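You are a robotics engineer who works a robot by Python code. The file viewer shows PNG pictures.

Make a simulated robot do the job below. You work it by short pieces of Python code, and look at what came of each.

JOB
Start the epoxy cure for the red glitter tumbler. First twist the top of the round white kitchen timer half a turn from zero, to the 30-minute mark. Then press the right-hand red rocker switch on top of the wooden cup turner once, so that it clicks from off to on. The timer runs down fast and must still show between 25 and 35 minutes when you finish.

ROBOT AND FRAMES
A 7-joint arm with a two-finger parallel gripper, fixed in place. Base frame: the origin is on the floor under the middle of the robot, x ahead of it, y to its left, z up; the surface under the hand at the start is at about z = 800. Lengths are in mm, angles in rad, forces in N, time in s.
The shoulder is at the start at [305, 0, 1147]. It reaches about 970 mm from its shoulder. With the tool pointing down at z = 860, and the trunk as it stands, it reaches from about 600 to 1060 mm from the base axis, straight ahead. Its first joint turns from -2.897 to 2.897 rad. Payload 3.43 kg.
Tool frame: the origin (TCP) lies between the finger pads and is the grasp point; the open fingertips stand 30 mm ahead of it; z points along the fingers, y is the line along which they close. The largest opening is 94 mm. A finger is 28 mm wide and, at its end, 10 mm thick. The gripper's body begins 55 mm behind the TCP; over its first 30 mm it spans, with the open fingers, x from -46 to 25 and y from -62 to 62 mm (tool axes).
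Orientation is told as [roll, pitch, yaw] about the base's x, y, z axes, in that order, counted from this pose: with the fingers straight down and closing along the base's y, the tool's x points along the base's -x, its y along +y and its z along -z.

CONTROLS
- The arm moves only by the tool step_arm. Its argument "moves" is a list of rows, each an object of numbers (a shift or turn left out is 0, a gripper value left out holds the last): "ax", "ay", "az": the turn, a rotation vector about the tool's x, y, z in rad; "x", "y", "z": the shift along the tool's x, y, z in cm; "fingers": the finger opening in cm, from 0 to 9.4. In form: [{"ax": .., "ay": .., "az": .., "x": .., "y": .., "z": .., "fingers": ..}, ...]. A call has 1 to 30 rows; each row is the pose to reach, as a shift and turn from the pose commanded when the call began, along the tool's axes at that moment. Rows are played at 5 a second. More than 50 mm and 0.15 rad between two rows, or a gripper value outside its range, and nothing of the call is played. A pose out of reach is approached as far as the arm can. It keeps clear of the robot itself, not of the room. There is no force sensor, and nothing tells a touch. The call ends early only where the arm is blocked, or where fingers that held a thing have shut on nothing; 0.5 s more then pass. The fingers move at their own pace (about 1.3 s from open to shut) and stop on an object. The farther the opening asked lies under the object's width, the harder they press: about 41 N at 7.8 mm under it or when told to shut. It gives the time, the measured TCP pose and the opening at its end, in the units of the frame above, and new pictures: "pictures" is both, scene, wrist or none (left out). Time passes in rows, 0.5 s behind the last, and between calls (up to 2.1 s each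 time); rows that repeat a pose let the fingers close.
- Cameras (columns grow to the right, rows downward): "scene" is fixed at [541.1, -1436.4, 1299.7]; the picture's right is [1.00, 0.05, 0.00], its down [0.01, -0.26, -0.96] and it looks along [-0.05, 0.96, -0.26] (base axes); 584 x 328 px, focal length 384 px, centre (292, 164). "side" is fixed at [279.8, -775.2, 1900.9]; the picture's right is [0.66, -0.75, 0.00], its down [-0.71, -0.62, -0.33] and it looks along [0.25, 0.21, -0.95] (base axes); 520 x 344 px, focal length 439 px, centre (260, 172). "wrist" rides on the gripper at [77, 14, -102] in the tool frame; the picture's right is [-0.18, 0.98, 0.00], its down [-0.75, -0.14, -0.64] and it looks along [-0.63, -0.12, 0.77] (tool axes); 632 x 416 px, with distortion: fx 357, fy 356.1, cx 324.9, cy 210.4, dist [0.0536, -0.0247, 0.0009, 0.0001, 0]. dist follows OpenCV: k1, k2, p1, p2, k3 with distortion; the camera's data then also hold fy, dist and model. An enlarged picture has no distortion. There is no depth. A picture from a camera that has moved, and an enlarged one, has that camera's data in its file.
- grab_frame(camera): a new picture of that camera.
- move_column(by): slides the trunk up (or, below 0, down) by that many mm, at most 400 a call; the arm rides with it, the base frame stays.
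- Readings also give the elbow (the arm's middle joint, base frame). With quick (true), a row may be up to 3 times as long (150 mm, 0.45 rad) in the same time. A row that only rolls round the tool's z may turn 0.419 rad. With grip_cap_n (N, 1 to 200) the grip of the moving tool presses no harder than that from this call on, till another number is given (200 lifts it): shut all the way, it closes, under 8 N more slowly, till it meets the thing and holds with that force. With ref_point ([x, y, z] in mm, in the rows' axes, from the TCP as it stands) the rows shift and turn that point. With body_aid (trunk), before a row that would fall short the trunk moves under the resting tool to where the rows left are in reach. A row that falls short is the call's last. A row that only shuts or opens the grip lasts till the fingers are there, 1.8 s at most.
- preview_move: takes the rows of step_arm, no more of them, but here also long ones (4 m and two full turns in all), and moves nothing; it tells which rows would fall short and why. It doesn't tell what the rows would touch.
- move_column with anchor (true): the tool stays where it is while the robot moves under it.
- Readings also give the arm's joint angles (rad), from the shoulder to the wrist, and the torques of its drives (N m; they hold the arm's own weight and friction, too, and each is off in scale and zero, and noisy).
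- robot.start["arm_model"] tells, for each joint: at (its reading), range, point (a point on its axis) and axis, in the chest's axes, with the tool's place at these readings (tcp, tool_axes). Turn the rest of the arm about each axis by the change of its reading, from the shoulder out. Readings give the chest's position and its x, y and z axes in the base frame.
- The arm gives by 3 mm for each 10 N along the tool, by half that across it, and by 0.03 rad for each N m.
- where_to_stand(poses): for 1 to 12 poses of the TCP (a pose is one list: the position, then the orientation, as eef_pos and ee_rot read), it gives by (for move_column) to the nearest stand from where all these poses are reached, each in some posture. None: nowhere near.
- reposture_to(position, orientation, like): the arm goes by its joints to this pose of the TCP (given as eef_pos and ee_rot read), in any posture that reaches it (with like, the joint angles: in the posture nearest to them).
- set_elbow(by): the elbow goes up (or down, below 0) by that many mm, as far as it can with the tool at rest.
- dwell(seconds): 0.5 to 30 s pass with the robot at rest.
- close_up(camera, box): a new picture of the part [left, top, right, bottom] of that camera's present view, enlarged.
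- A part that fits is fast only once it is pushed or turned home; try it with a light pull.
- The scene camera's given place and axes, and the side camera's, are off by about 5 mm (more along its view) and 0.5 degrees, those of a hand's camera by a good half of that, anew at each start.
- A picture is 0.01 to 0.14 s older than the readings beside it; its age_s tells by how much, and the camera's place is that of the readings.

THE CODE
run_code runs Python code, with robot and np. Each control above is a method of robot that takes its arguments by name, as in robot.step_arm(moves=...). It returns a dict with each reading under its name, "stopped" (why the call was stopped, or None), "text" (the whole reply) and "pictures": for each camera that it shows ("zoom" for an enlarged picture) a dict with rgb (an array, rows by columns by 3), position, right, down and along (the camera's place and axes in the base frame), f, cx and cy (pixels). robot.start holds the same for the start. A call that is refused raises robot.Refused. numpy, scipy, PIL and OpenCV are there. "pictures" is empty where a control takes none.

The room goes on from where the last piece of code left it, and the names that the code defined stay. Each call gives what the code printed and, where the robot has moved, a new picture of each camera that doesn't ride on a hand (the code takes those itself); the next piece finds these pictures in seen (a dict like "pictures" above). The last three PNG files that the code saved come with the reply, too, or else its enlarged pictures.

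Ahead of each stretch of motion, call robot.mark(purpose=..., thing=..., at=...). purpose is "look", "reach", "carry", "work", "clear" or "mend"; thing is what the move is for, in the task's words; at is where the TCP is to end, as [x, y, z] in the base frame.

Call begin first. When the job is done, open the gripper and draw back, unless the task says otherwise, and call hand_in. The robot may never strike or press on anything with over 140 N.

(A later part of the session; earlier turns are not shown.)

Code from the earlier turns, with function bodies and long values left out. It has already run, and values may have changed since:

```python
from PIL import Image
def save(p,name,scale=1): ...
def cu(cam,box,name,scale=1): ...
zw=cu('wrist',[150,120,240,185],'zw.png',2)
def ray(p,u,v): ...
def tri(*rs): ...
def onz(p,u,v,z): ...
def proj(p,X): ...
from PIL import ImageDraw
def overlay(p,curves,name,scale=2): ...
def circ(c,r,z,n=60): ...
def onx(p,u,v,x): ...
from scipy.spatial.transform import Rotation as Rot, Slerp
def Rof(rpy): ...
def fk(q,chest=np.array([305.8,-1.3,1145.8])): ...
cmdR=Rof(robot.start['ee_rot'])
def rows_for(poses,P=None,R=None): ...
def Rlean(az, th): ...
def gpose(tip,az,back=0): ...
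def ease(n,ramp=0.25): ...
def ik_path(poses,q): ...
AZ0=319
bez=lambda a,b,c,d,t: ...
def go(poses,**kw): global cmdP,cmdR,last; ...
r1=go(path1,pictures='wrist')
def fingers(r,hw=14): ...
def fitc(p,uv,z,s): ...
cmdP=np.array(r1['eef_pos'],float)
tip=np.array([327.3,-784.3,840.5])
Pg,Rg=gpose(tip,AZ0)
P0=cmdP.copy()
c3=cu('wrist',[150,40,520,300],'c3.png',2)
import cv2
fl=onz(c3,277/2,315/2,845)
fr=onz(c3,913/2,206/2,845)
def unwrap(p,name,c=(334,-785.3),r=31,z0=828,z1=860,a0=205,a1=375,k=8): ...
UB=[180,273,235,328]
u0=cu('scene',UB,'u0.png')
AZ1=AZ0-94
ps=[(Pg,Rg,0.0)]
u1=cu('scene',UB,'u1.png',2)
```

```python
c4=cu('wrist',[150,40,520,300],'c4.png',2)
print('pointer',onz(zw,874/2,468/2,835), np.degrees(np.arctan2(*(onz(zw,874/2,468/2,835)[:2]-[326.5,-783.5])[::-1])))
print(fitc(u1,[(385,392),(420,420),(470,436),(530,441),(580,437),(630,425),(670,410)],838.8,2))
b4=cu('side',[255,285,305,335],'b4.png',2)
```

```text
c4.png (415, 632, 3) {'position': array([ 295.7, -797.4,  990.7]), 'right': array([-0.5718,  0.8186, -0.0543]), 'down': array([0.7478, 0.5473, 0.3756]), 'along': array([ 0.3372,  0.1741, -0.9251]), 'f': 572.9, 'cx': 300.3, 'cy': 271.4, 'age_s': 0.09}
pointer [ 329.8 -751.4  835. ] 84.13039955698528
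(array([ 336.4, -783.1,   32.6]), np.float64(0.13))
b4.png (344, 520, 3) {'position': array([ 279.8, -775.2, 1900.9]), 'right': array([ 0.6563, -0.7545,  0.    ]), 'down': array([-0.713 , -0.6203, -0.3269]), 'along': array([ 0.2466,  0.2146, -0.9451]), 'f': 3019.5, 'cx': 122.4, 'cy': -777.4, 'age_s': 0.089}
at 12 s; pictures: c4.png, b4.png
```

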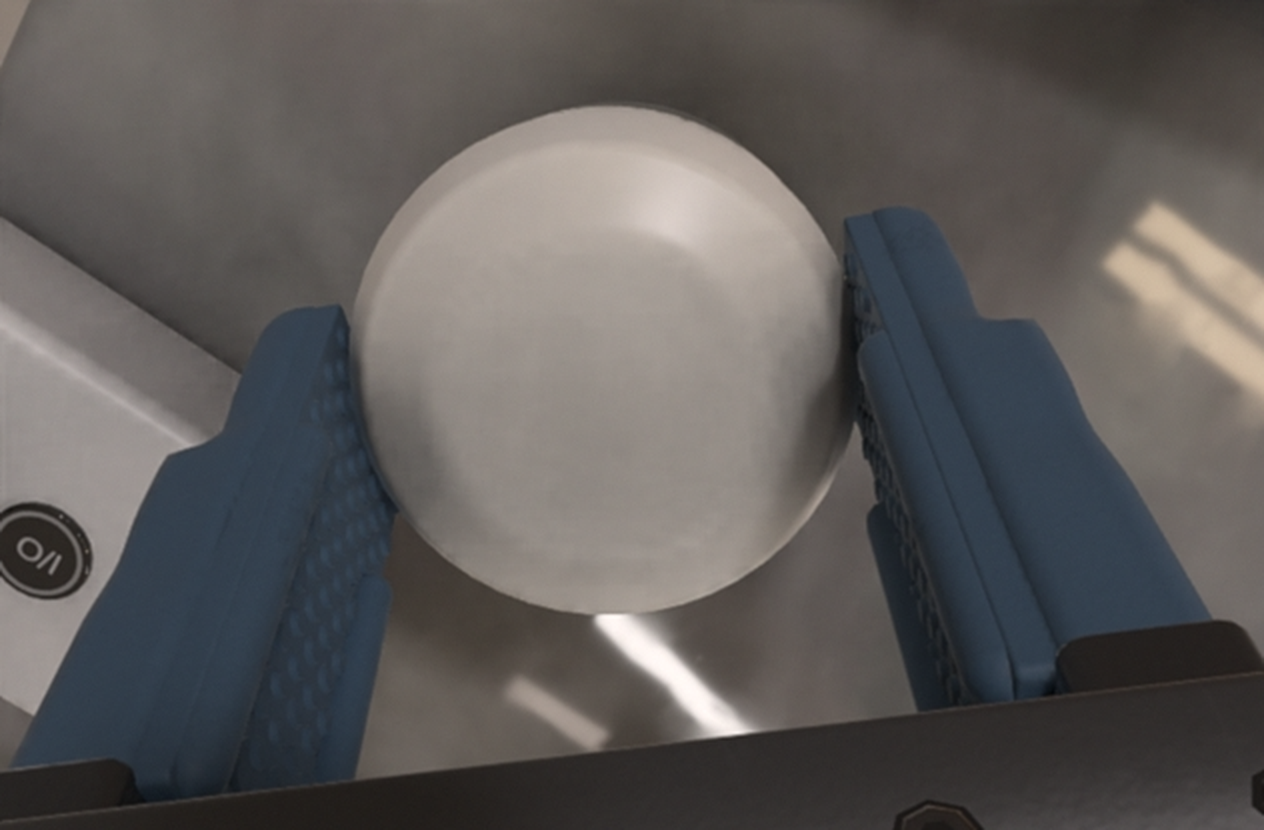

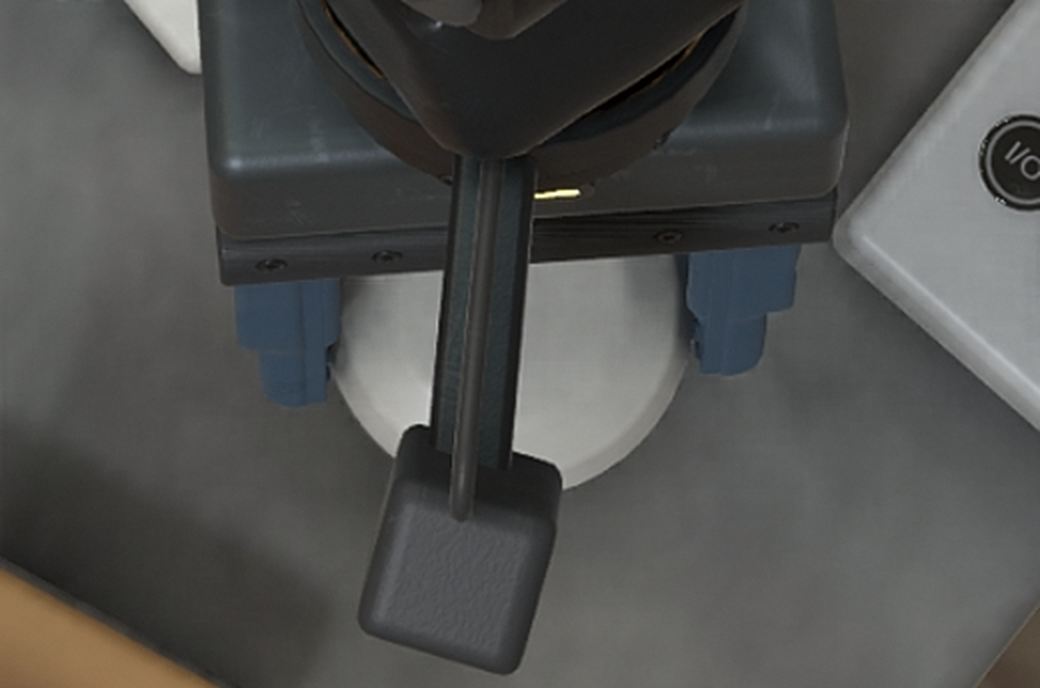

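```python
tip2=tip+[2.6,0.8,0]
Pg2,Rg2=gpose(tip2,AZ0)
robot.mark(purpose='reach',thing='top of the white kitchen timer',at=[float(v) for v in Pg2])
ps=[(cmdP.copy(),cmdR.copy(),7.6)]
ta=tip-[0,0,1]
for t in ease(14,0.2):
    p,Rm=gpose(ta+(tip2-ta)*t,AZ1+(AZ0-AZ1)*t);ps.append((p,Rm,7.6))
r4=go(ps)
u2=cu('scene',UB,'u2.png',2);unwrap(u2,'un2.png',c=(336.3,-784.8))
c5=cu('wrist',[150,40,520,300],'c5.png',2)
```

```text
time_s: 15.8
eef_pos: [323.3, -777.5, 870.2]
ee_rot: [0.005, 0.311, 2.432]
grip_width: 75.9
joint angles: [1.281, 1.538, 1.805, 0.719, 1.724, 1.306, -1.347]
joint torques: [0.8, 28.6, -3.5, -1.07, 0.32, 0.22, -0.52]
elbow: [386.8, -396.1, 1124.8]
joints allow a turn about the tool's z of: [4.363, -1.571]
trunk travel left (down, up): [-262.0, 228.0]
chest position: [305.9, -1.6, 1145.8]
chest axes: [[1.0, 0.0, -0.0011], [0.0, 1.0, 0.0012], [0.0011, -0.0012, 1.0]]
stopped None
cmd [ 322.9 -777.4  869. ] err [ 0.4 -0.1  1.2] [-0.0015  0.0055  0.0045]
u2.png (328, 584, 3) {'position': array([  541.1, -1436.4,  1299.7]), 'right': array([0.9986, 0.0528, 0.    ]), 'down': array([ 0.014 , -0.2641, -0.9644]), 'along': array([-0.0509,  0.963 , -0.2645]), 'f': 2289.0, 'cx': 795.9, 'cy': -650.0, 'age_s': 0.096}
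c5.png (415, 632, 3) {'position': array([ 346.9, -815.6,  990. ]), 'right': array([-0.7744, -0.6305, -0.0515]), 'down': array([-0.599 ,  0.7047,  0.3803]), 'along': array([-0.2035,  0.3254, -0.9234]), 'f': 572.9, 'cx': 300.3, 'cy': 271.4, 'age_s': 0.097}
at 16 s; pictures: scene, side, u2.png, un2.png, c5.png
```

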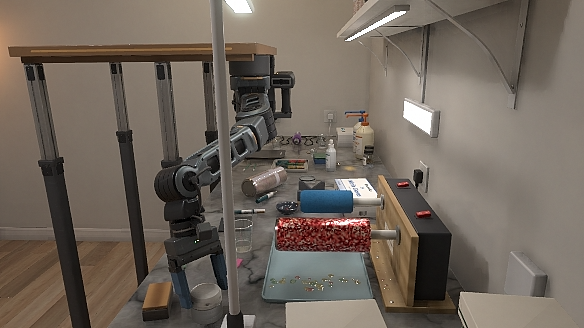

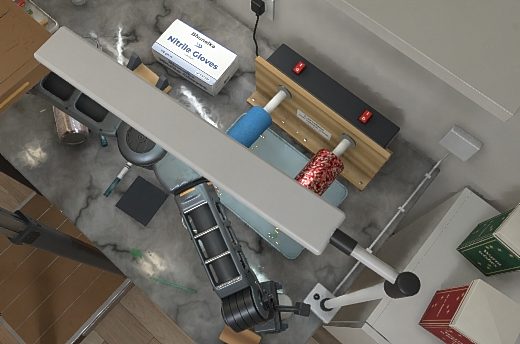

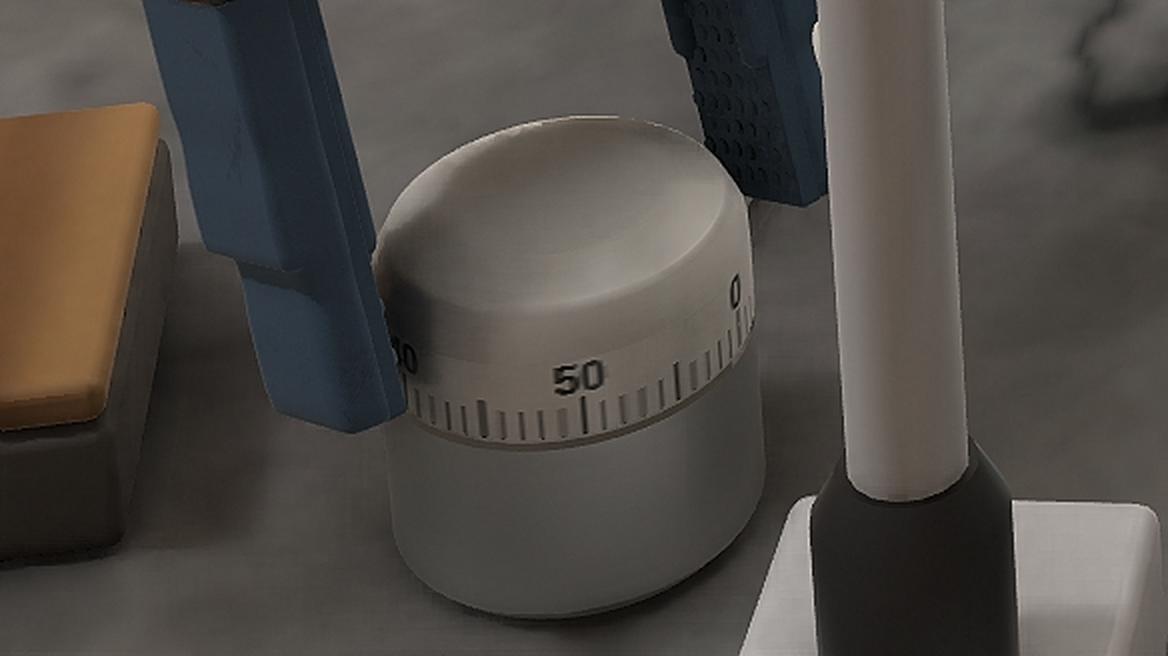

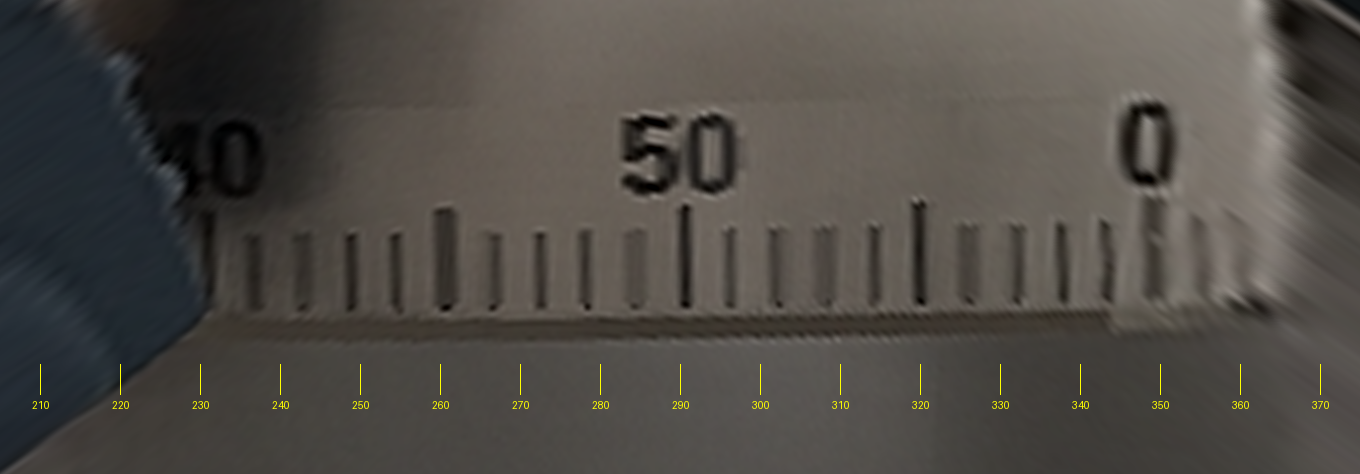

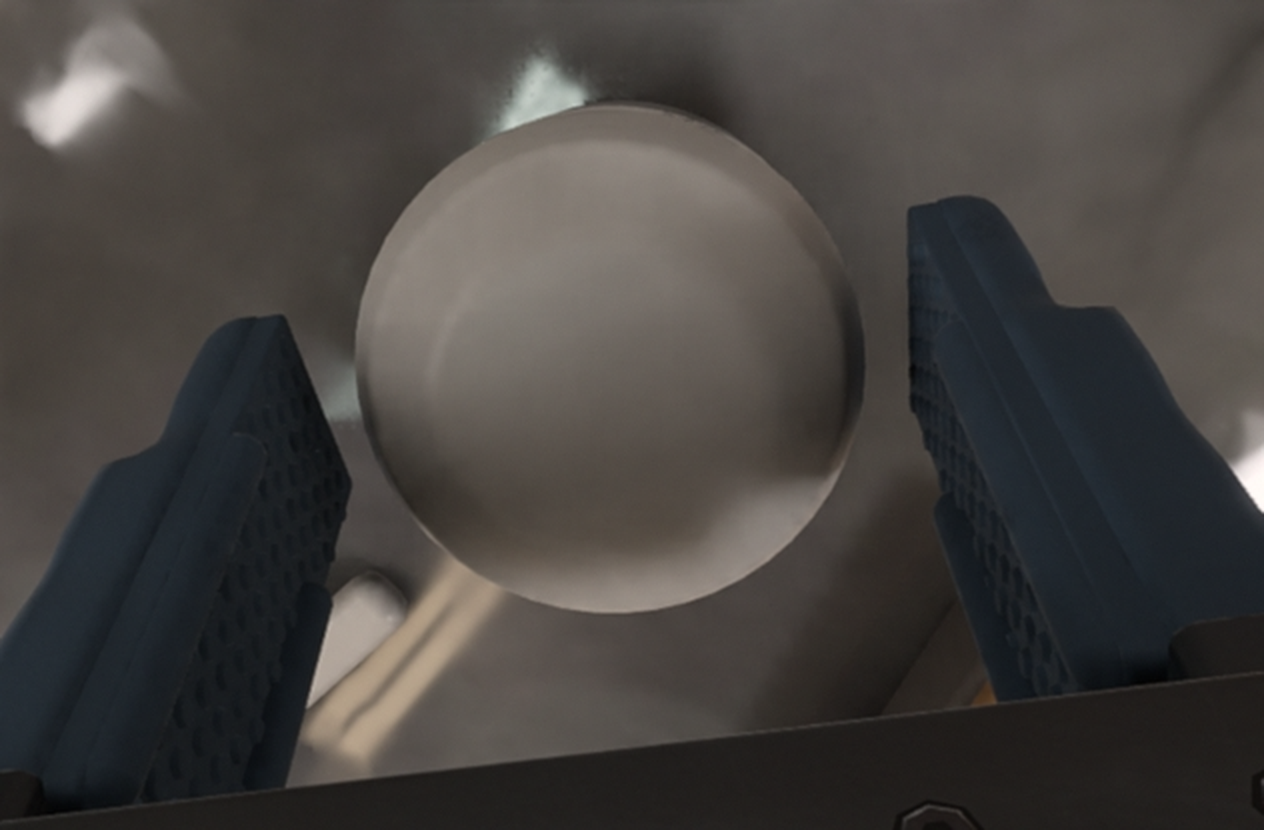

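```python
AZ2=AZ0-97
tb=tip+[0.3,0,-1.2];ta=tip2+[-0.7,-0.6,-0.5]
robot.mark(purpose='work',thing='top of the white kitchen timer',at=[float(v) for v in gpose(tb,AZ2)[0]])
ps=[(cmdP.copy(),cmdR.copy(),0.0)]
for i,t in enumerate(ease(15,0.22)):
    c=ta+(tb-ta)*t;c[2]=tip[2]-min(1.3,0.5*(i+1))
    p,Rm=gpose(c,AZ0+(AZ2-AZ0)*t);ps.append((p,Rm,0.0))
r5=go(ps,grip_cap_n=25)
u3=cu('scene',UB,'u3.png',2);unwrap(u3,'un3.png',c=(336.3,-784.8))
```

```text
time_s: 20.2
eef_pos: [335.2, -777.6, 870.5]
ee_rot: [0.001, 0.319, 0.736]
grip_width: 61.1
joint angles: [1.141, 1.463, 1.592, 0.691, 1.443, 1.21, 0.613]
joint torques: [1.74, 26.05, -2.2, 0.14, -0.04, 0.33, -0.49]
elbow: [436.8, -379.5, 1102.7]
joints allow a turn about the tool's z of: [2.269, -3.665]
trunk travel left (down, up): [-262.0, 228.0]
chest position: [305.9, -1.3, 1145.8]
chest axes: [[1.0, 0.0, -0.0012], [0.0, 1.0, 0.001], [0.0012, -0.001, 1.0]]
stopped None
cmd [ 334.5 -778.1  867.7] err [0.7 0.5 2.8] [-0.0025  0.0042  0.0027]
u3.png (328, 584, 3) {'position': array([  541.1, -1436.4,  1299.7]), 'right': array([0.9986, 0.0528, 0.    ]), 'down': array([ 0.014 , -0.2641, -0.9644]), 'along': array([-0.0509,  0.963 , -0.2645]), 'f': 2289.0, 'cx': 795.9, 'cy': -650.0, 'age_s': 0.084}
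at 20 s; pictures: scene, side, u3.png, un3.png
```

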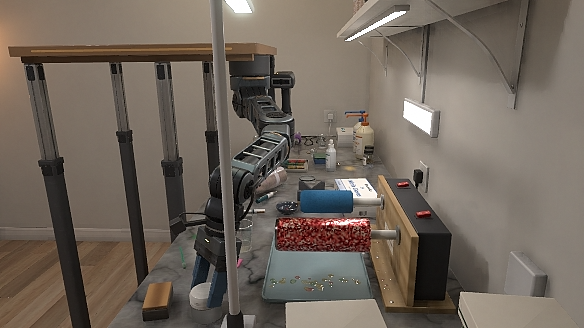

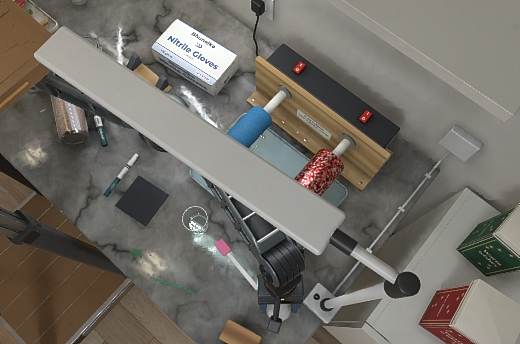

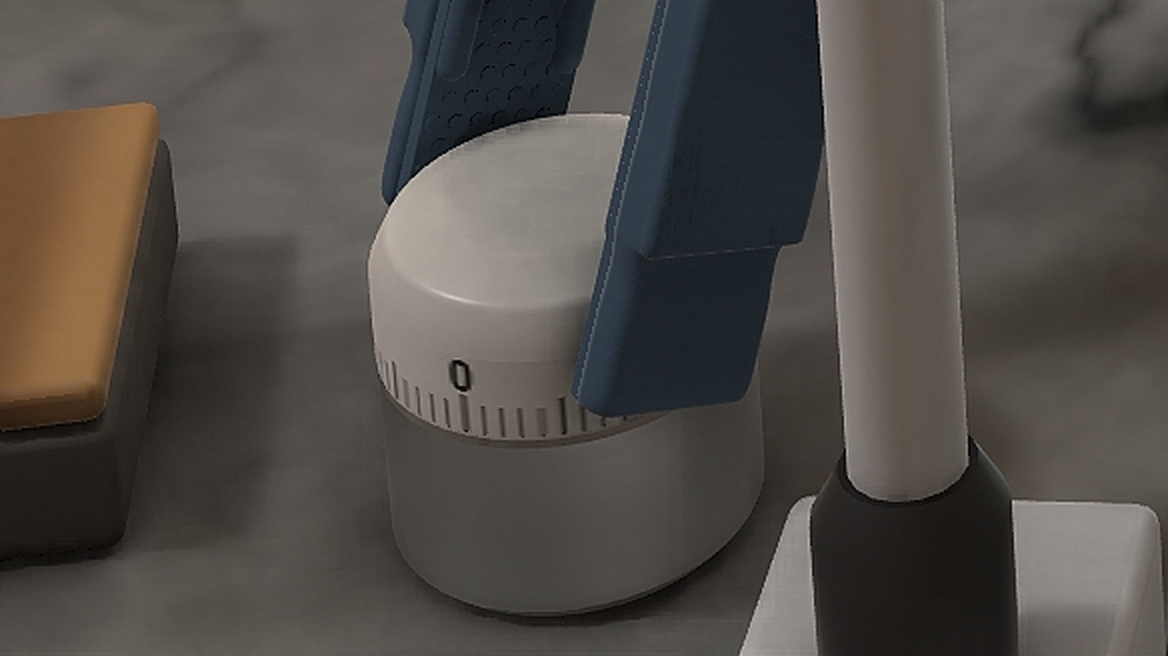

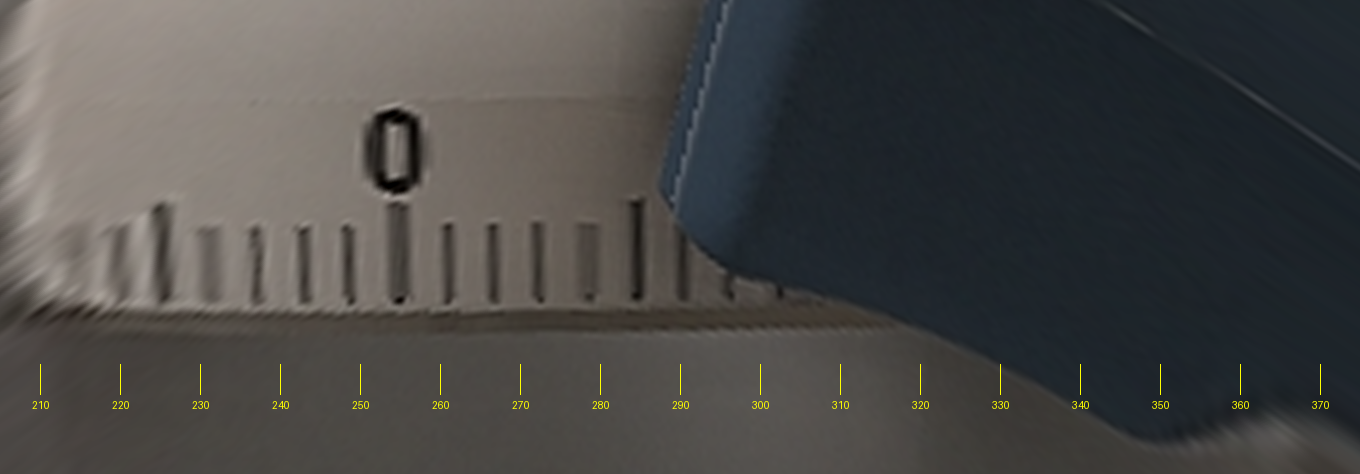

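```python
W=np.array([362,-685,1040.]);RW=Rlean(205,6)
Rs=Rlean(180,-42);edge=np.array([14,0,30.])
Epre=np.array([781,-660,1005.]);Ppre=Epre-Rs@edge
P0=cmdP.copy();sl=Slerp([0,1],Rot.from_matrix([cmdR,RW]))
ps=[(P0,cmdR.copy(),7.6)]
for t in ease(9,0.3):
    p=bez(P0,P0-cmdR[:,2]*85,W-[12,45,35],W,t)
    ps.append((p,sl(t).as_matrix(),7.6 if p[2]<950 else 0.0))
for p in ps:print(p[0].round(),p[2])
pv=robot.preview_move(moves=rows_for(ps+[(Ppre,Rs),(Ppre-[0,0,30],Rs)]))['text'];print(pv)
assert 'every row' in pv
robot.mark(purpose='clear',thing='top of the white kitchen timer',at=[float(v) for v in W])
r6=go(ps,pictures='wrist')
w6=r6['pictures']['wrist'];save(w6,'w.png',2)
u,v=proj(w6,[330,-783.5,845]);print(u,v)
c6=cu('wrist',[max(0,int(u-60)),max(0,int(v-55)),int(u+70),int(v+55)],'c6.png',2)
u4=cu('scene',UB,'u4.jpg',2);unwrap(u4,'un4.png',c=(336.3,-784.8))
```

```text
[ 334. -778.  868.] 7.6
[ 336. -777.  875.] 7.6
[ 340. -771.  895.] 7.6
[ 346. -762.  926.] 7.6
[ 350. -749.  957.] 0.0
[ 352. -734.  984.] 0.0
[ 355. -717. 1008.] 0.0
[ 358. -700. 1027.] 0.0
[ 361. -689. 1037.] 0.0
[ 362. -685. 1040.] 0.0
every row is in reach
time_s: 23.1
eef_pos: [361.5, -683.7, 1041.5]
ee_rot: [-0.001, 0.106, 0.44]
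grip_width: 33.7
joint angles: [0.925, 1.737, 1.564, 1.127, 1.365, 1.56, 0.641]
joint torques: [0.83, 24.96, -6.23, -1.1, -0.29, 0.08, -0.53]
elbow: [516.4, -340.4, 1212.8]
joints allow a turn about the tool's z of: [2.269, -3.665]
trunk travel left (down, up): [-262.0, 228.0]
chest position: [306.0, -1.4, 1145.7]
chest axes: [[1.0, 0.0, -0.0013], [0.0, 1.0, 0.0011], [0.0013, -0.0011, 1.0]]
stopped None
cmd [ 362. -685. 1040.] err [-0.5  1.3  1.5] [-0.0014  0.0007  0.0038]
211.54178024272613 -10.604991144431835
c6.png (415, 632, 3) {'position': array([ 296.1, -700.1, 1149.6]), 'right': array([-0.2527,  0.9674, -0.0161]), 'down': array([0.8001, 0.2183, 0.5588]), 'along': array([ 0.5441,  0.1284, -0.8291]), 'f': 1767.9, 'cx': 846.0, 'cy': 1028.8, 'age_s': 0.088}
u4.jpg (328, 584, 3) {'position': array([  541.1, -1436.4,  1299.7]), 'right': array([0.9986, 0.0528, 0.    ]), 'down': array([ 0.014 , -0.2641, -0.9644]), 'along': array([-0.0509,  0.963 , -0.2645]), 'f': 2289.0, 'cx': 795.9, 'cy': -650.0, 'age_s': 0.087}
at 24 s; pictures: scene, side, w.png, c6.png, un4.png
```

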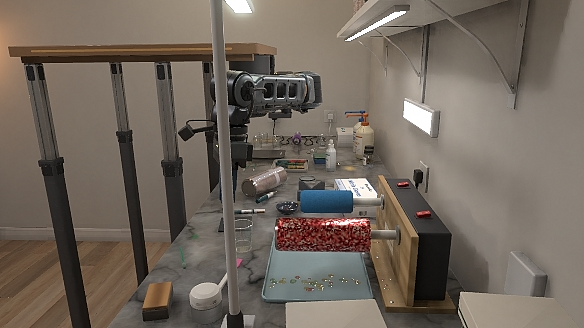

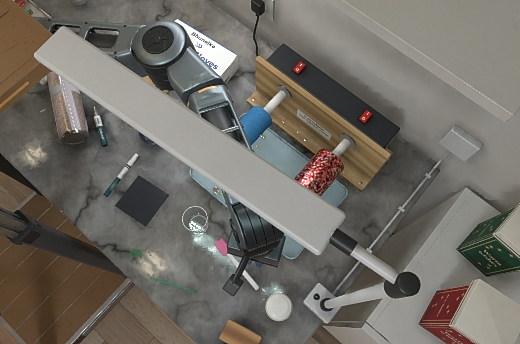

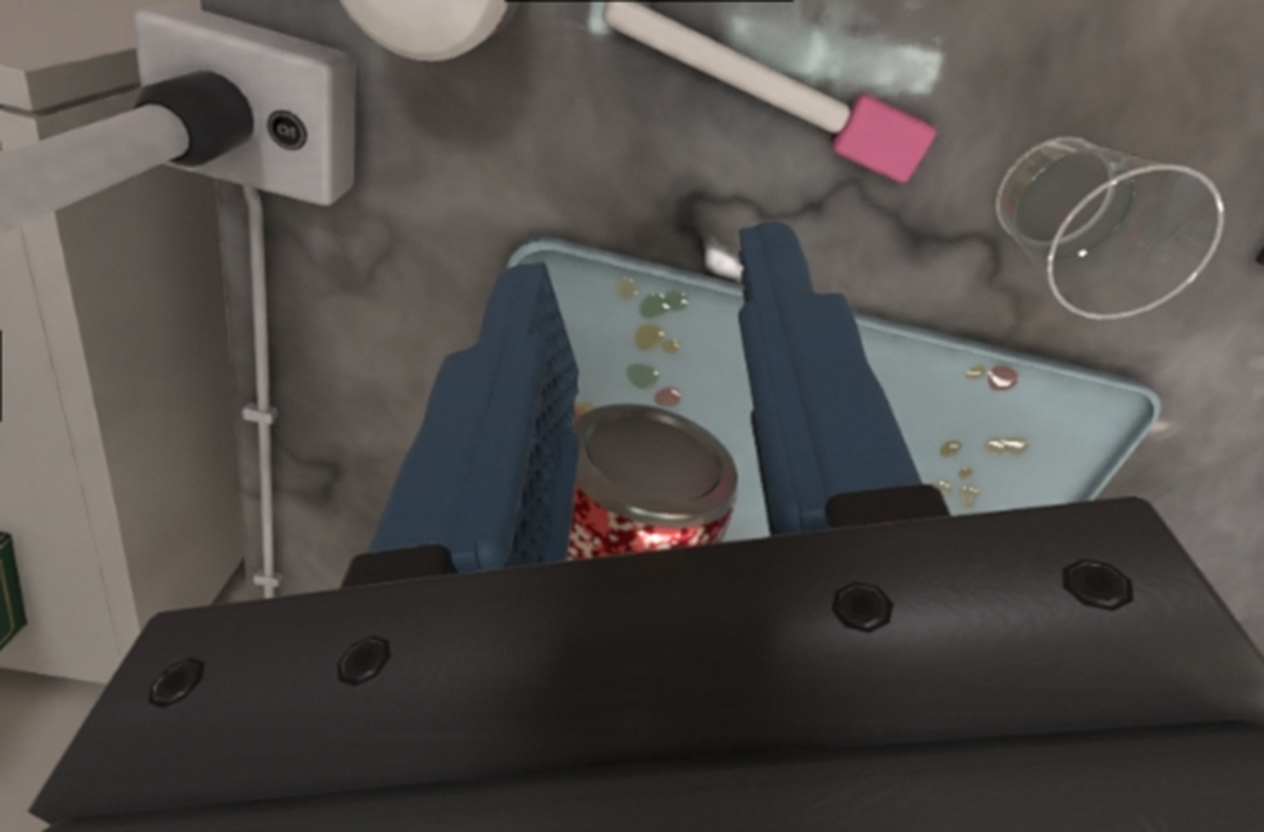

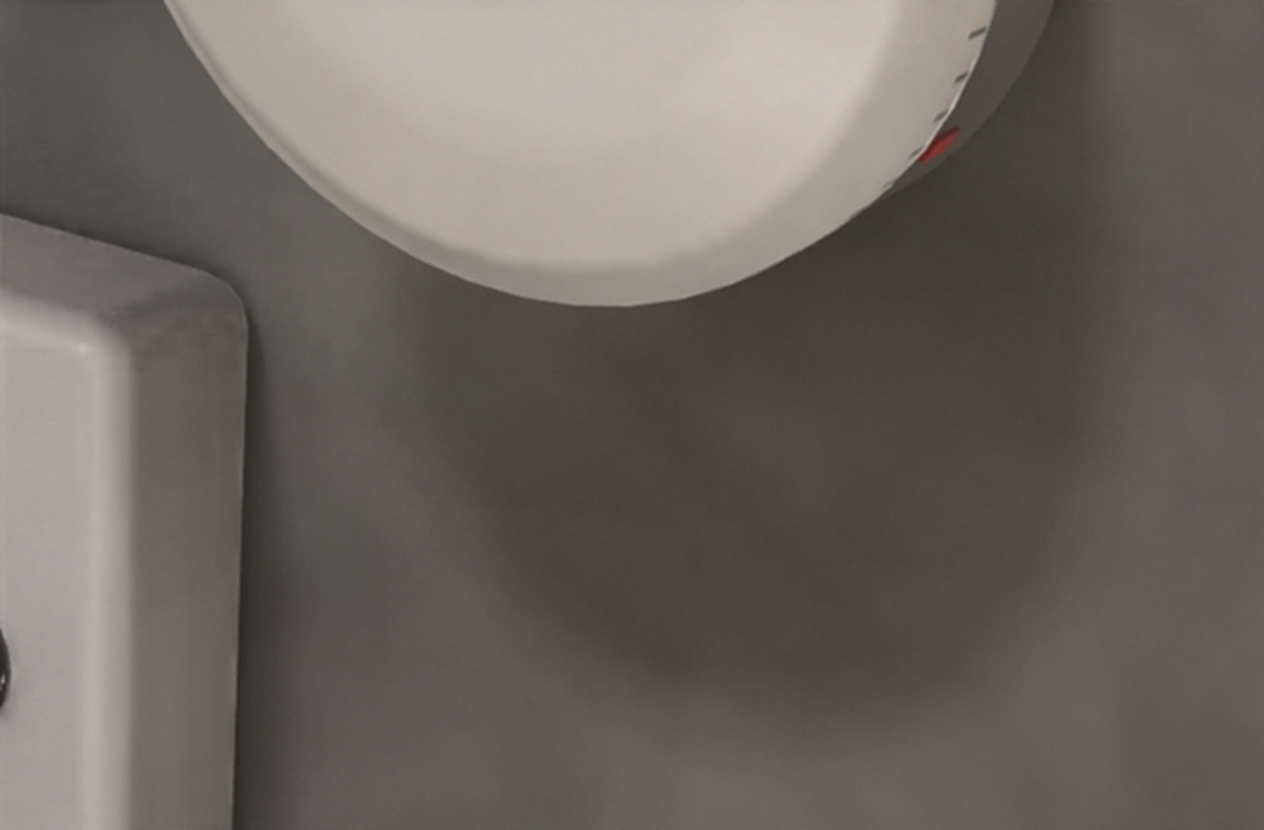

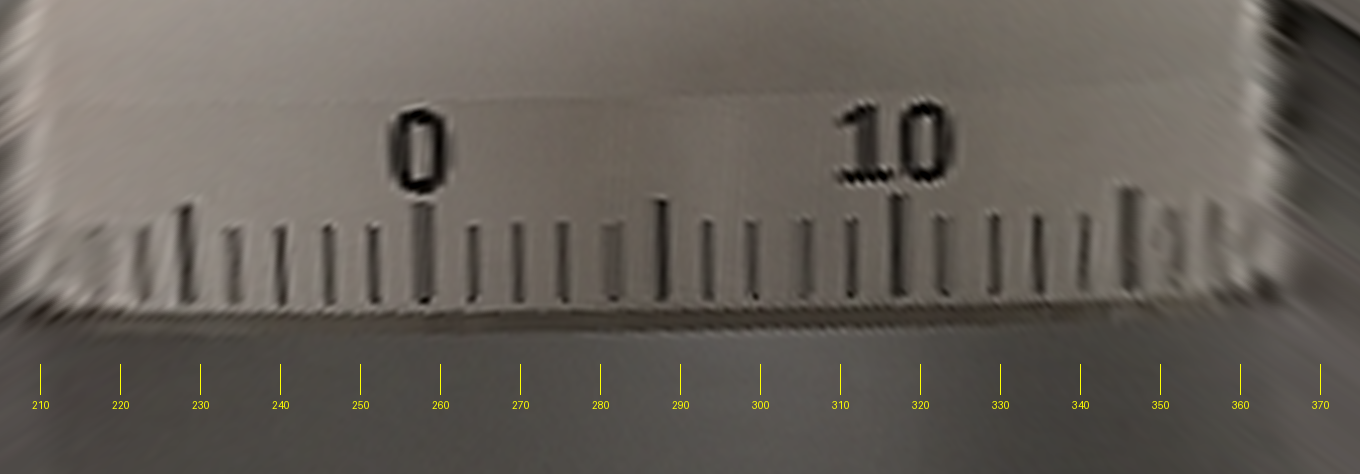

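```python
cc=fitc(c6,[(167,2),(240,115),(330,205),(460,277),(610,306),(760,272),(850,221)],853,2);print(cc)
for uv in [(922,157),(986,30)]:
    X=onz(c6,uv[0]/2,uv[1]/2,835.5);print(X,np.degrees(np.arctan2(*(X[:2]-cc[0][:2])[::-1])))
P0=cmdP.copy();sl=Slerp([0,1],Rot.from_matrix([cmdR,Rs]))
ps=[(bez(P0,P0+[130,22,28],Ppre+[-90,0,45],Ppre,t),sl(t).as_matrix(),0.0) for t in ease(15,0.28)]
for p in ps:print(p[0].round(),(p[0]+p[1]@edge).round(),(p[0]+p[1]@[90,14,-95]).round())
pv=robot.preview_move(moves=rows_for(ps))['text'];print(pv)
assert 'every row' in pv
robot.mark(purpose='reach',thing='right-hand red rocker switch',at=[float(v) for v in Ppre])
r7=go(ps,pictures='wrist')
s7=cu('scene',[395,185,455,228],'s7.png',2)
d7=cu('side',[335,92,395,140],'d7.png',2)
c7=cu('wrist',[240,50,420,230],'c7.png',2)
```

```text
(array([ 326.1, -782.2,   31.7]), np.float64(0.26))
[ 343.3 -755.8  835.5] 56.91514707126514
[ 333.3 -752.1  835.5] 76.54747076745385
[ 366. -684. 1041.] [ 351. -691. 1012.] [ 287. -705. 1144.]
[ 380. -682. 1044.] [ 365. -689. 1015.] [ 297. -703. 1144.]
[ 402. -679. 1048.] [ 389. -685. 1018.] [ 315. -698. 1145.]
[ 435. -675. 1053.] [ 424. -680. 1023.] [ 342. -693. 1144.]
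[ 477. -671. 1059.] [ 467. -675. 1027.] [ 376. -687. 1142.]
[ 519. -668. 1063.] [ 511. -671. 1031.] [ 411. -681. 1138.]
[ 561. -665. 1065.] [ 556. -668. 1032.] [ 447. -675. 1131.]
[ 602. -663. 1066.] [ 600. -665. 1033.] [ 484. -670. 1123.]
[ 642. -662. 1065.] [ 642. -663. 1031.] [ 520. -665. 1113.]
[ 680. -661. 1061.] [ 683. -662. 1028.] [ 554. -660. 1100.]
[ 715. -660. 1055.] [ 720. -661. 1023.] [ 587. -655. 1084.]
[ 742. -660. 1048.] [ 749. -660. 1016.] [ 612. -651. 1069.]
[ 759. -660. 1042.] [ 767. -660. 1010.] [ 629. -648. 1057.]
[ 768. -660. 1038.] [ 778. -660. 1006.] [ 638. -647. 1050.]
[ 771. -660. 1037.] [ 781. -660. 1005.] [ 641. -646. 1047.]
every row is in reach
time_s: 27.4
eef_pos: [769.6, -658.6, 1037.3]
ee_rot: [-0.002, -0.732, 0.005]
grip_width: 0.0
joint angles: [0.787, 1.777, 1.97, 0.749, 1.878, 1.422, 1.567]
joint torques: [0.84, 29.31, -3.04, -3.85, 0.73, 0.24, -0.56]
elbow: [558.6, -307.2, 1213.4]
joints allow a turn about the tool's z of: [1.396, -4.712]
trunk travel left (down, up): [-262.0, 228.0]
chest position: [306.3, -1.4, 1145.7]
chest axes: [[1.0, 0.0, -0.0015], [0.0, 1.0, 0.001], [0.0015, -0.001, 1.0]]
stopped None
cmd [ 771.3 -660.  1036.7] err [-1.7  1.4  0.6] [-0.0015  0.001   0.0037]
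s7.png (328, 584, 3) {'position': array([  541.1, -1436.4,  1299.7]), 'right': array([0.9986, 0.0528, 0.    ]), 'down': array([ 0.014 , -0.2641, -0.9644]), 'along': array([-0.0509,  0.963 , -0.2645]), 'f': 2927.8, 'cx': -722.5, 'cy': -160.2, 'age_s': 0.095}
d7.png (344, 520, 3) {'position': array([ 279.8, -775.2, 1900.9]), 'right': array([ 0.6563, -0.7545,  0.    ]), 'down': array([-0.713 , -0.6203, -0.3269]), 'along': array([ 0.2466,  0.2146, -0.9451]), 'f': 3145.3, 'cx': -492.5, 'cy': 573.3, 'age_s': 0.095}
c7.png (415, 632, 3) {'position': array([ 644.8, -645.3, 1060.3]), 'right': array([0.1309, 0.984 , 0.1213]), 'down': array([ 0.13  , -0.1383,  0.9818]), 'along': array([ 0.9828, -0.1128, -0.146 ]), 'f': 827.2, 'cx': 304.2, 'cy': 369.3, 'age_s': 0.096}
at 27 s; pictures: scene, side, s7.png, d7.png, c7.png
```

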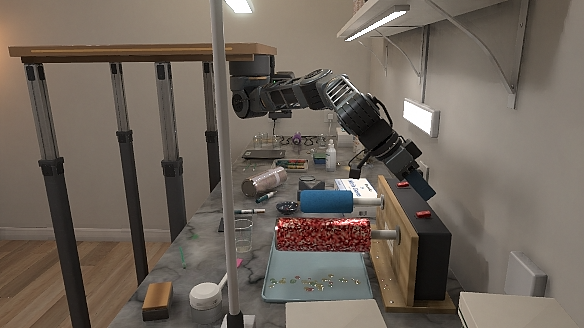

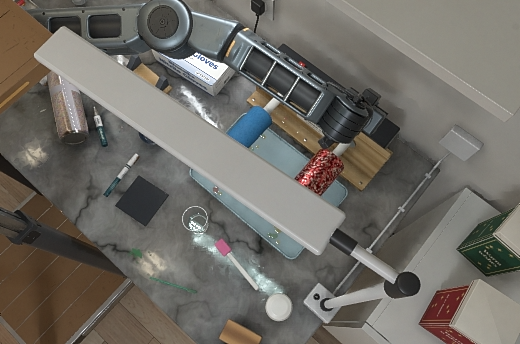

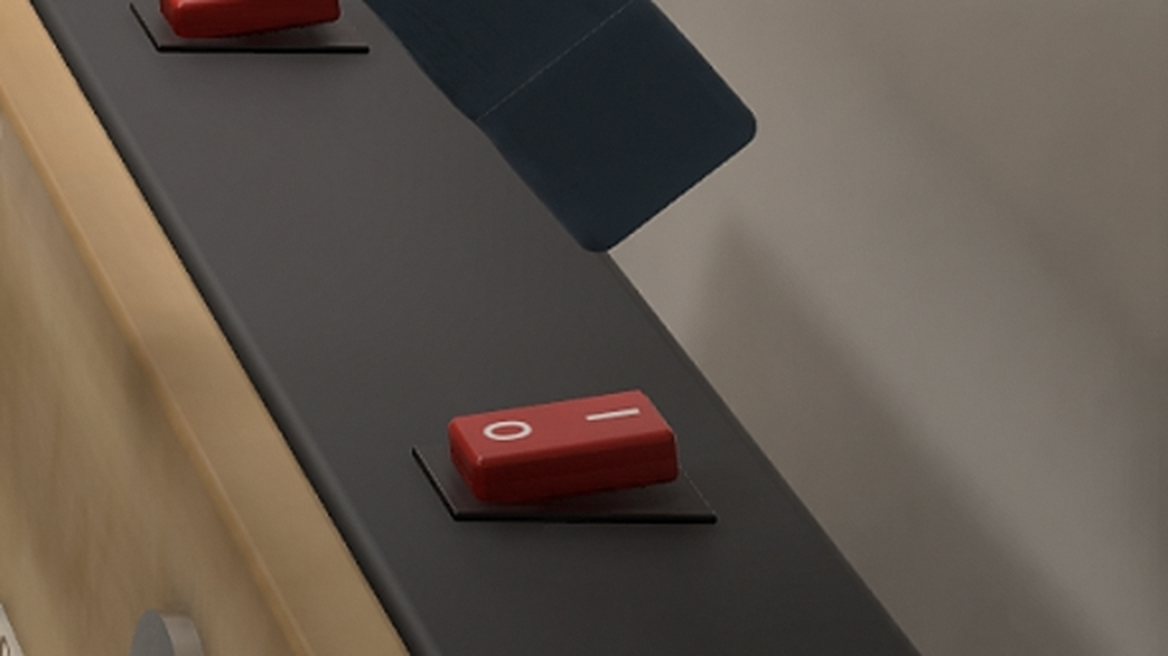

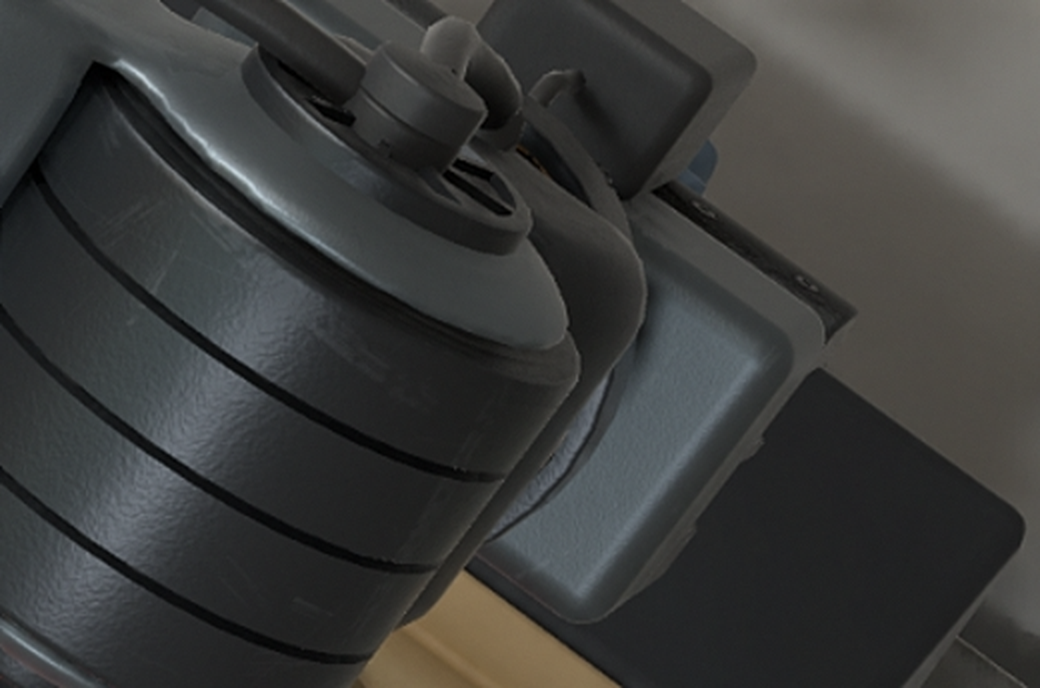

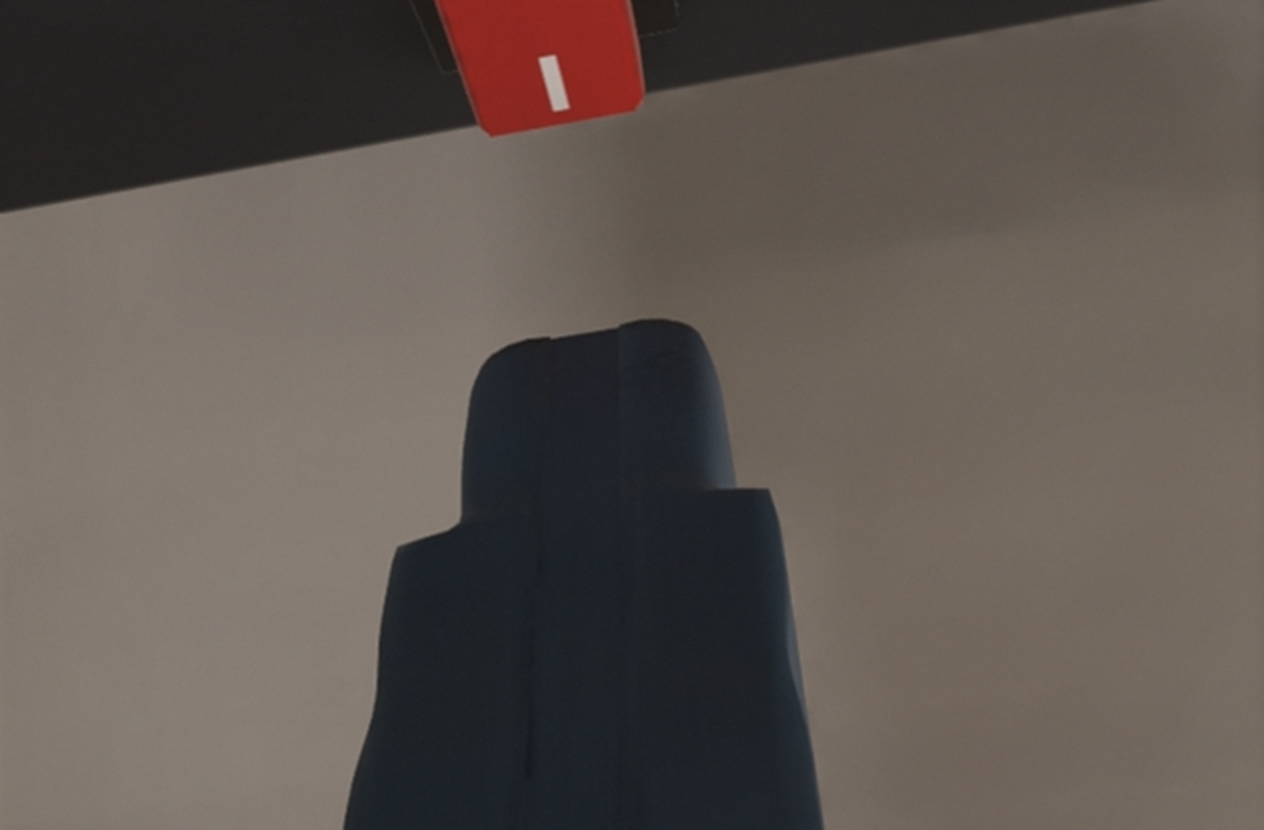

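```python
I7=tri(ray(s7,612/2,414/2),ray(c7,554/2,83/2));K7=tri(ray(s7,597/2,251/2),ray(c7,510/2,345/2));print('I',I7,'corner',K7)
print('edge centre',onx(c7,585/2,333/2,K7[0][0]),'reading edge',np.array(r7['eef_pos'])+Rof(r7['ee_rot'])@edge)
print('far end',tri(ray(s7,660/2,409/2),ray(c7,565/2,122/2)))
tip3=np.array([329.2,-783.8,840.5]);AZ3=264
Pg3,Rg3=gpose(tip3,AZ3)
P0=cmdP.copy()
# dense path, then resample by arc length
tt=np.linspace(0,1,400)
Pa=Pg3-Rg3[:,2]*45
dense=np.array([bez(P0,P0+[-150,0,55],Pa-Rg3[:,2]*210,Pa,t) for t in tt]+[Pa+(Pg3-Pa)*t for t in np.linspace(0,1,30)[1:]])
L=np.r_[0,np.cumsum(np.linalg.norm(np.diff(dense,axis=0),axis=1))]
sl=Slerp([0,1],Rot.from_matrix([cmdR,Rg3]))
ps=[]
for t in ease(22,0.3):
    p=np.array([np.interp(t*L[-1],L,dense[:,k]) for k in range(3)])
    ps.append((p,sl(min(1,t*L[-1]/L[399])).as_matrix(),8.0 if t>0.1 else 0.0))
for p in ps:print(p[0].round(),'tips',(p[0]+p[1]@[14,50,30]).round(),(p[0]+p[1]@[14,-50,30]).round(),'cam',(p[0]+p[1]@[90,14,-95]).round())
pv=robot.preview_move(moves=rows_for(ps))['text'];print(pv)
```

```text
I (array([ 787.2, -658.5,  980.9]), [2.9, 2.9]) corner (array([ 781.4, -664.6, 1007.3]), [2.8, 2.8])
edge centre [ 781.4 -658.7 1004.4] reading edge [ 779.23715048 -658.61181456 1005.62784833]
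far end (array([ 793.7, -658.5,  981.5]), [3.2, 3.2])
[ 769. -660. 1038.] tips [ 778. -610. 1006.] [ 778. -710. 1006.] cam [ 638. -647. 1049.]
[ 760. -660. 1041.] tips [ 768. -610. 1008.] [ 771. -710. 1009.] cam [ 630. -650. 1053.]
[ 747. -660. 1045.] tips [ 752. -611. 1011.] [ 758. -711. 1015.] cam [ 616. -654. 1060.]
[ 727. -661. 1051.] tips [ 729. -612. 1015.] [ 740. -712. 1022.] cam [ 597. -661. 1070.]
[ 702. -662. 1057.] tips [ 699. -615. 1020.] [ 717. -713. 1029.] cam [ 573. -669. 1082.]
[ 671. -664. 1064.] tips [ 663. -619. 1025.] [ 689. -715. 1037.] cam [ 544. -680. 1095.]
[ 634. -667. 1069.] tips [ 620. -625. 1029.] [ 655. -718. 1044.] cam [ 512. -692. 1109.]
[ 597. -671. 1073.] tips [ 576. -633. 1031.] [ 621. -721. 1049.] cam [ 479. -705. 1121.]
[ 559. -676. 1074.] tips [ 532. -642. 1032.] [ 586. -725. 1052.] cam [ 448. -718. 1131.]
[ 521. -682. 1072.] tips [ 489. -653. 1030.] [ 551. -729. 1051.] cam [ 418. -730. 1139.]
[ 484. -689. 1067.] tips [ 447. -666. 1026.] [ 517. -734. 1046.] cam [ 390. -743. 1142.]
[ 448. -697. 1058.] tips [ 407. -680. 1018.] [ 484. -740. 1038.] cam [ 363. -755. 1142.]
[ 413. -707. 1044.] tips [ 369. -695. 1006.] [ 452. -747. 1023.] cam [ 340. -767. 1135.]
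[ 383. -717. 1024.] tips [ 335. -712.  988.] [ 424. -756. 1003.] cam [ 321. -779. 1122.]
[ 358. -730.  997.] tips [ 308. -731.  964.] [ 402. -765.  976.] cam [ 308. -791. 1102.]
[ 342. -742.  966.] tips [ 291. -749.  936.] [ 387. -774.  944.] cam [ 303. -802. 1077.]
[ 334. -752.  938.] tips [ 282. -765.  911.] [ 381. -782.  914.] cam [ 306. -809. 1053.]
[ 332. -760.  913.] tips [ 280. -777.  889.] [ 379. -788.  889.] cam [ 311. -815. 1031.]
[ 331. -767.  894.] tips [ 279. -784.  870.] [ 378. -794.  870.] cam [ 311. -821. 1012.]
[ 331. -771.  880.] tips [ 278. -788.  856.] [ 378. -799.  856.] cam [ 311. -825.  998.]
[ 330. -774.  872.] tips [ 278. -791.  848.] [ 378. -801.  848.] cam [ 310. -828.  990.]
[ 330. -775.  869.] tips [ 278. -792.  845.] [ 378. -802.  845.] cam [ 310. -829.  987.]
every row is in reach
at 27 s; pictures: scene, side
```

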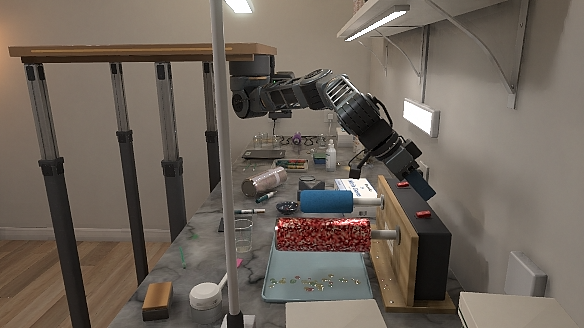

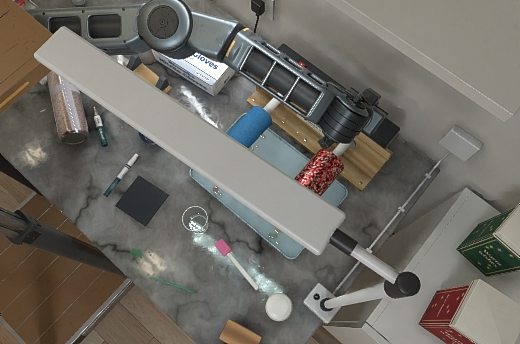

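```python
robot.mark(purpose='mend',thing='top of the white kitchen timer',at=[float(v) for v in Pg3])
r8=go(ps)
u5=cu('scene',UB,'u5.png',2);unwrap(u5,'un5.png',c=(336.3,-784.8))
c8=cu('wrist',[150,40,520,300],'c8.png',2)
```

```text
time_s: 32.3
eef_pos: [328.6, -773.9, 871.0]
ee_rot: [0.0, 0.315, 1.464]
grip_width: 79.8
joint angles: [1.091, 1.487, 1.656, 0.93, 1.705, 1.155, -0.38]
joint torques: [0.54, 28.38, -4.71, 0.44, 0.11, -0.01, -0.5]
elbow: [456.6, -374.9, 1109.2]
joints allow a turn about the tool's z of: [3.316, -2.618]
trunk travel left (down, up): [-262.0, 228.0]
chest position: [306.0, -1.5, 1144.7]
chest axes: [[1.0, 0.0, -0.0012], [0.0, 1.0, 0.0012], [0.0012, -0.0012, 1.0]]
stopped None
cmd [ 330.2 -774.6  869. ] err [-1.6  0.7  2. ] [-0.0008  0.0001 -0.0021]
u5.png (328, 584, 3) {'position': array([  541.1, -1436.4,  1299.7]), 'right': array([0.9986, 0.0528, 0.    ]), 'down': array([ 0.014 , -0.2641, -0.9644]), 'along': array([-0.0509,  0.963 , -0.2645]), 'f': 2289.0, 'cx': 795.9, 'cy': -650.0, 'age_s': 0.069}
c8.png (415, 632, 3) {'position': array([ 309.4, -815. ,  990. ]), 'right': array([-0.9591,  0.2775, -0.0569]), 'down': array([0.2369, 0.8959, 0.3758]), 'along': array([ 0.1553,  0.347 , -0.925 ]), 'f': 572.9, 'cx': 300.3, 'cy': 271.4, 'age_s': 0.07}
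at 32 s; pictures: scene, side, u5.png, un5.png, c8.png
```

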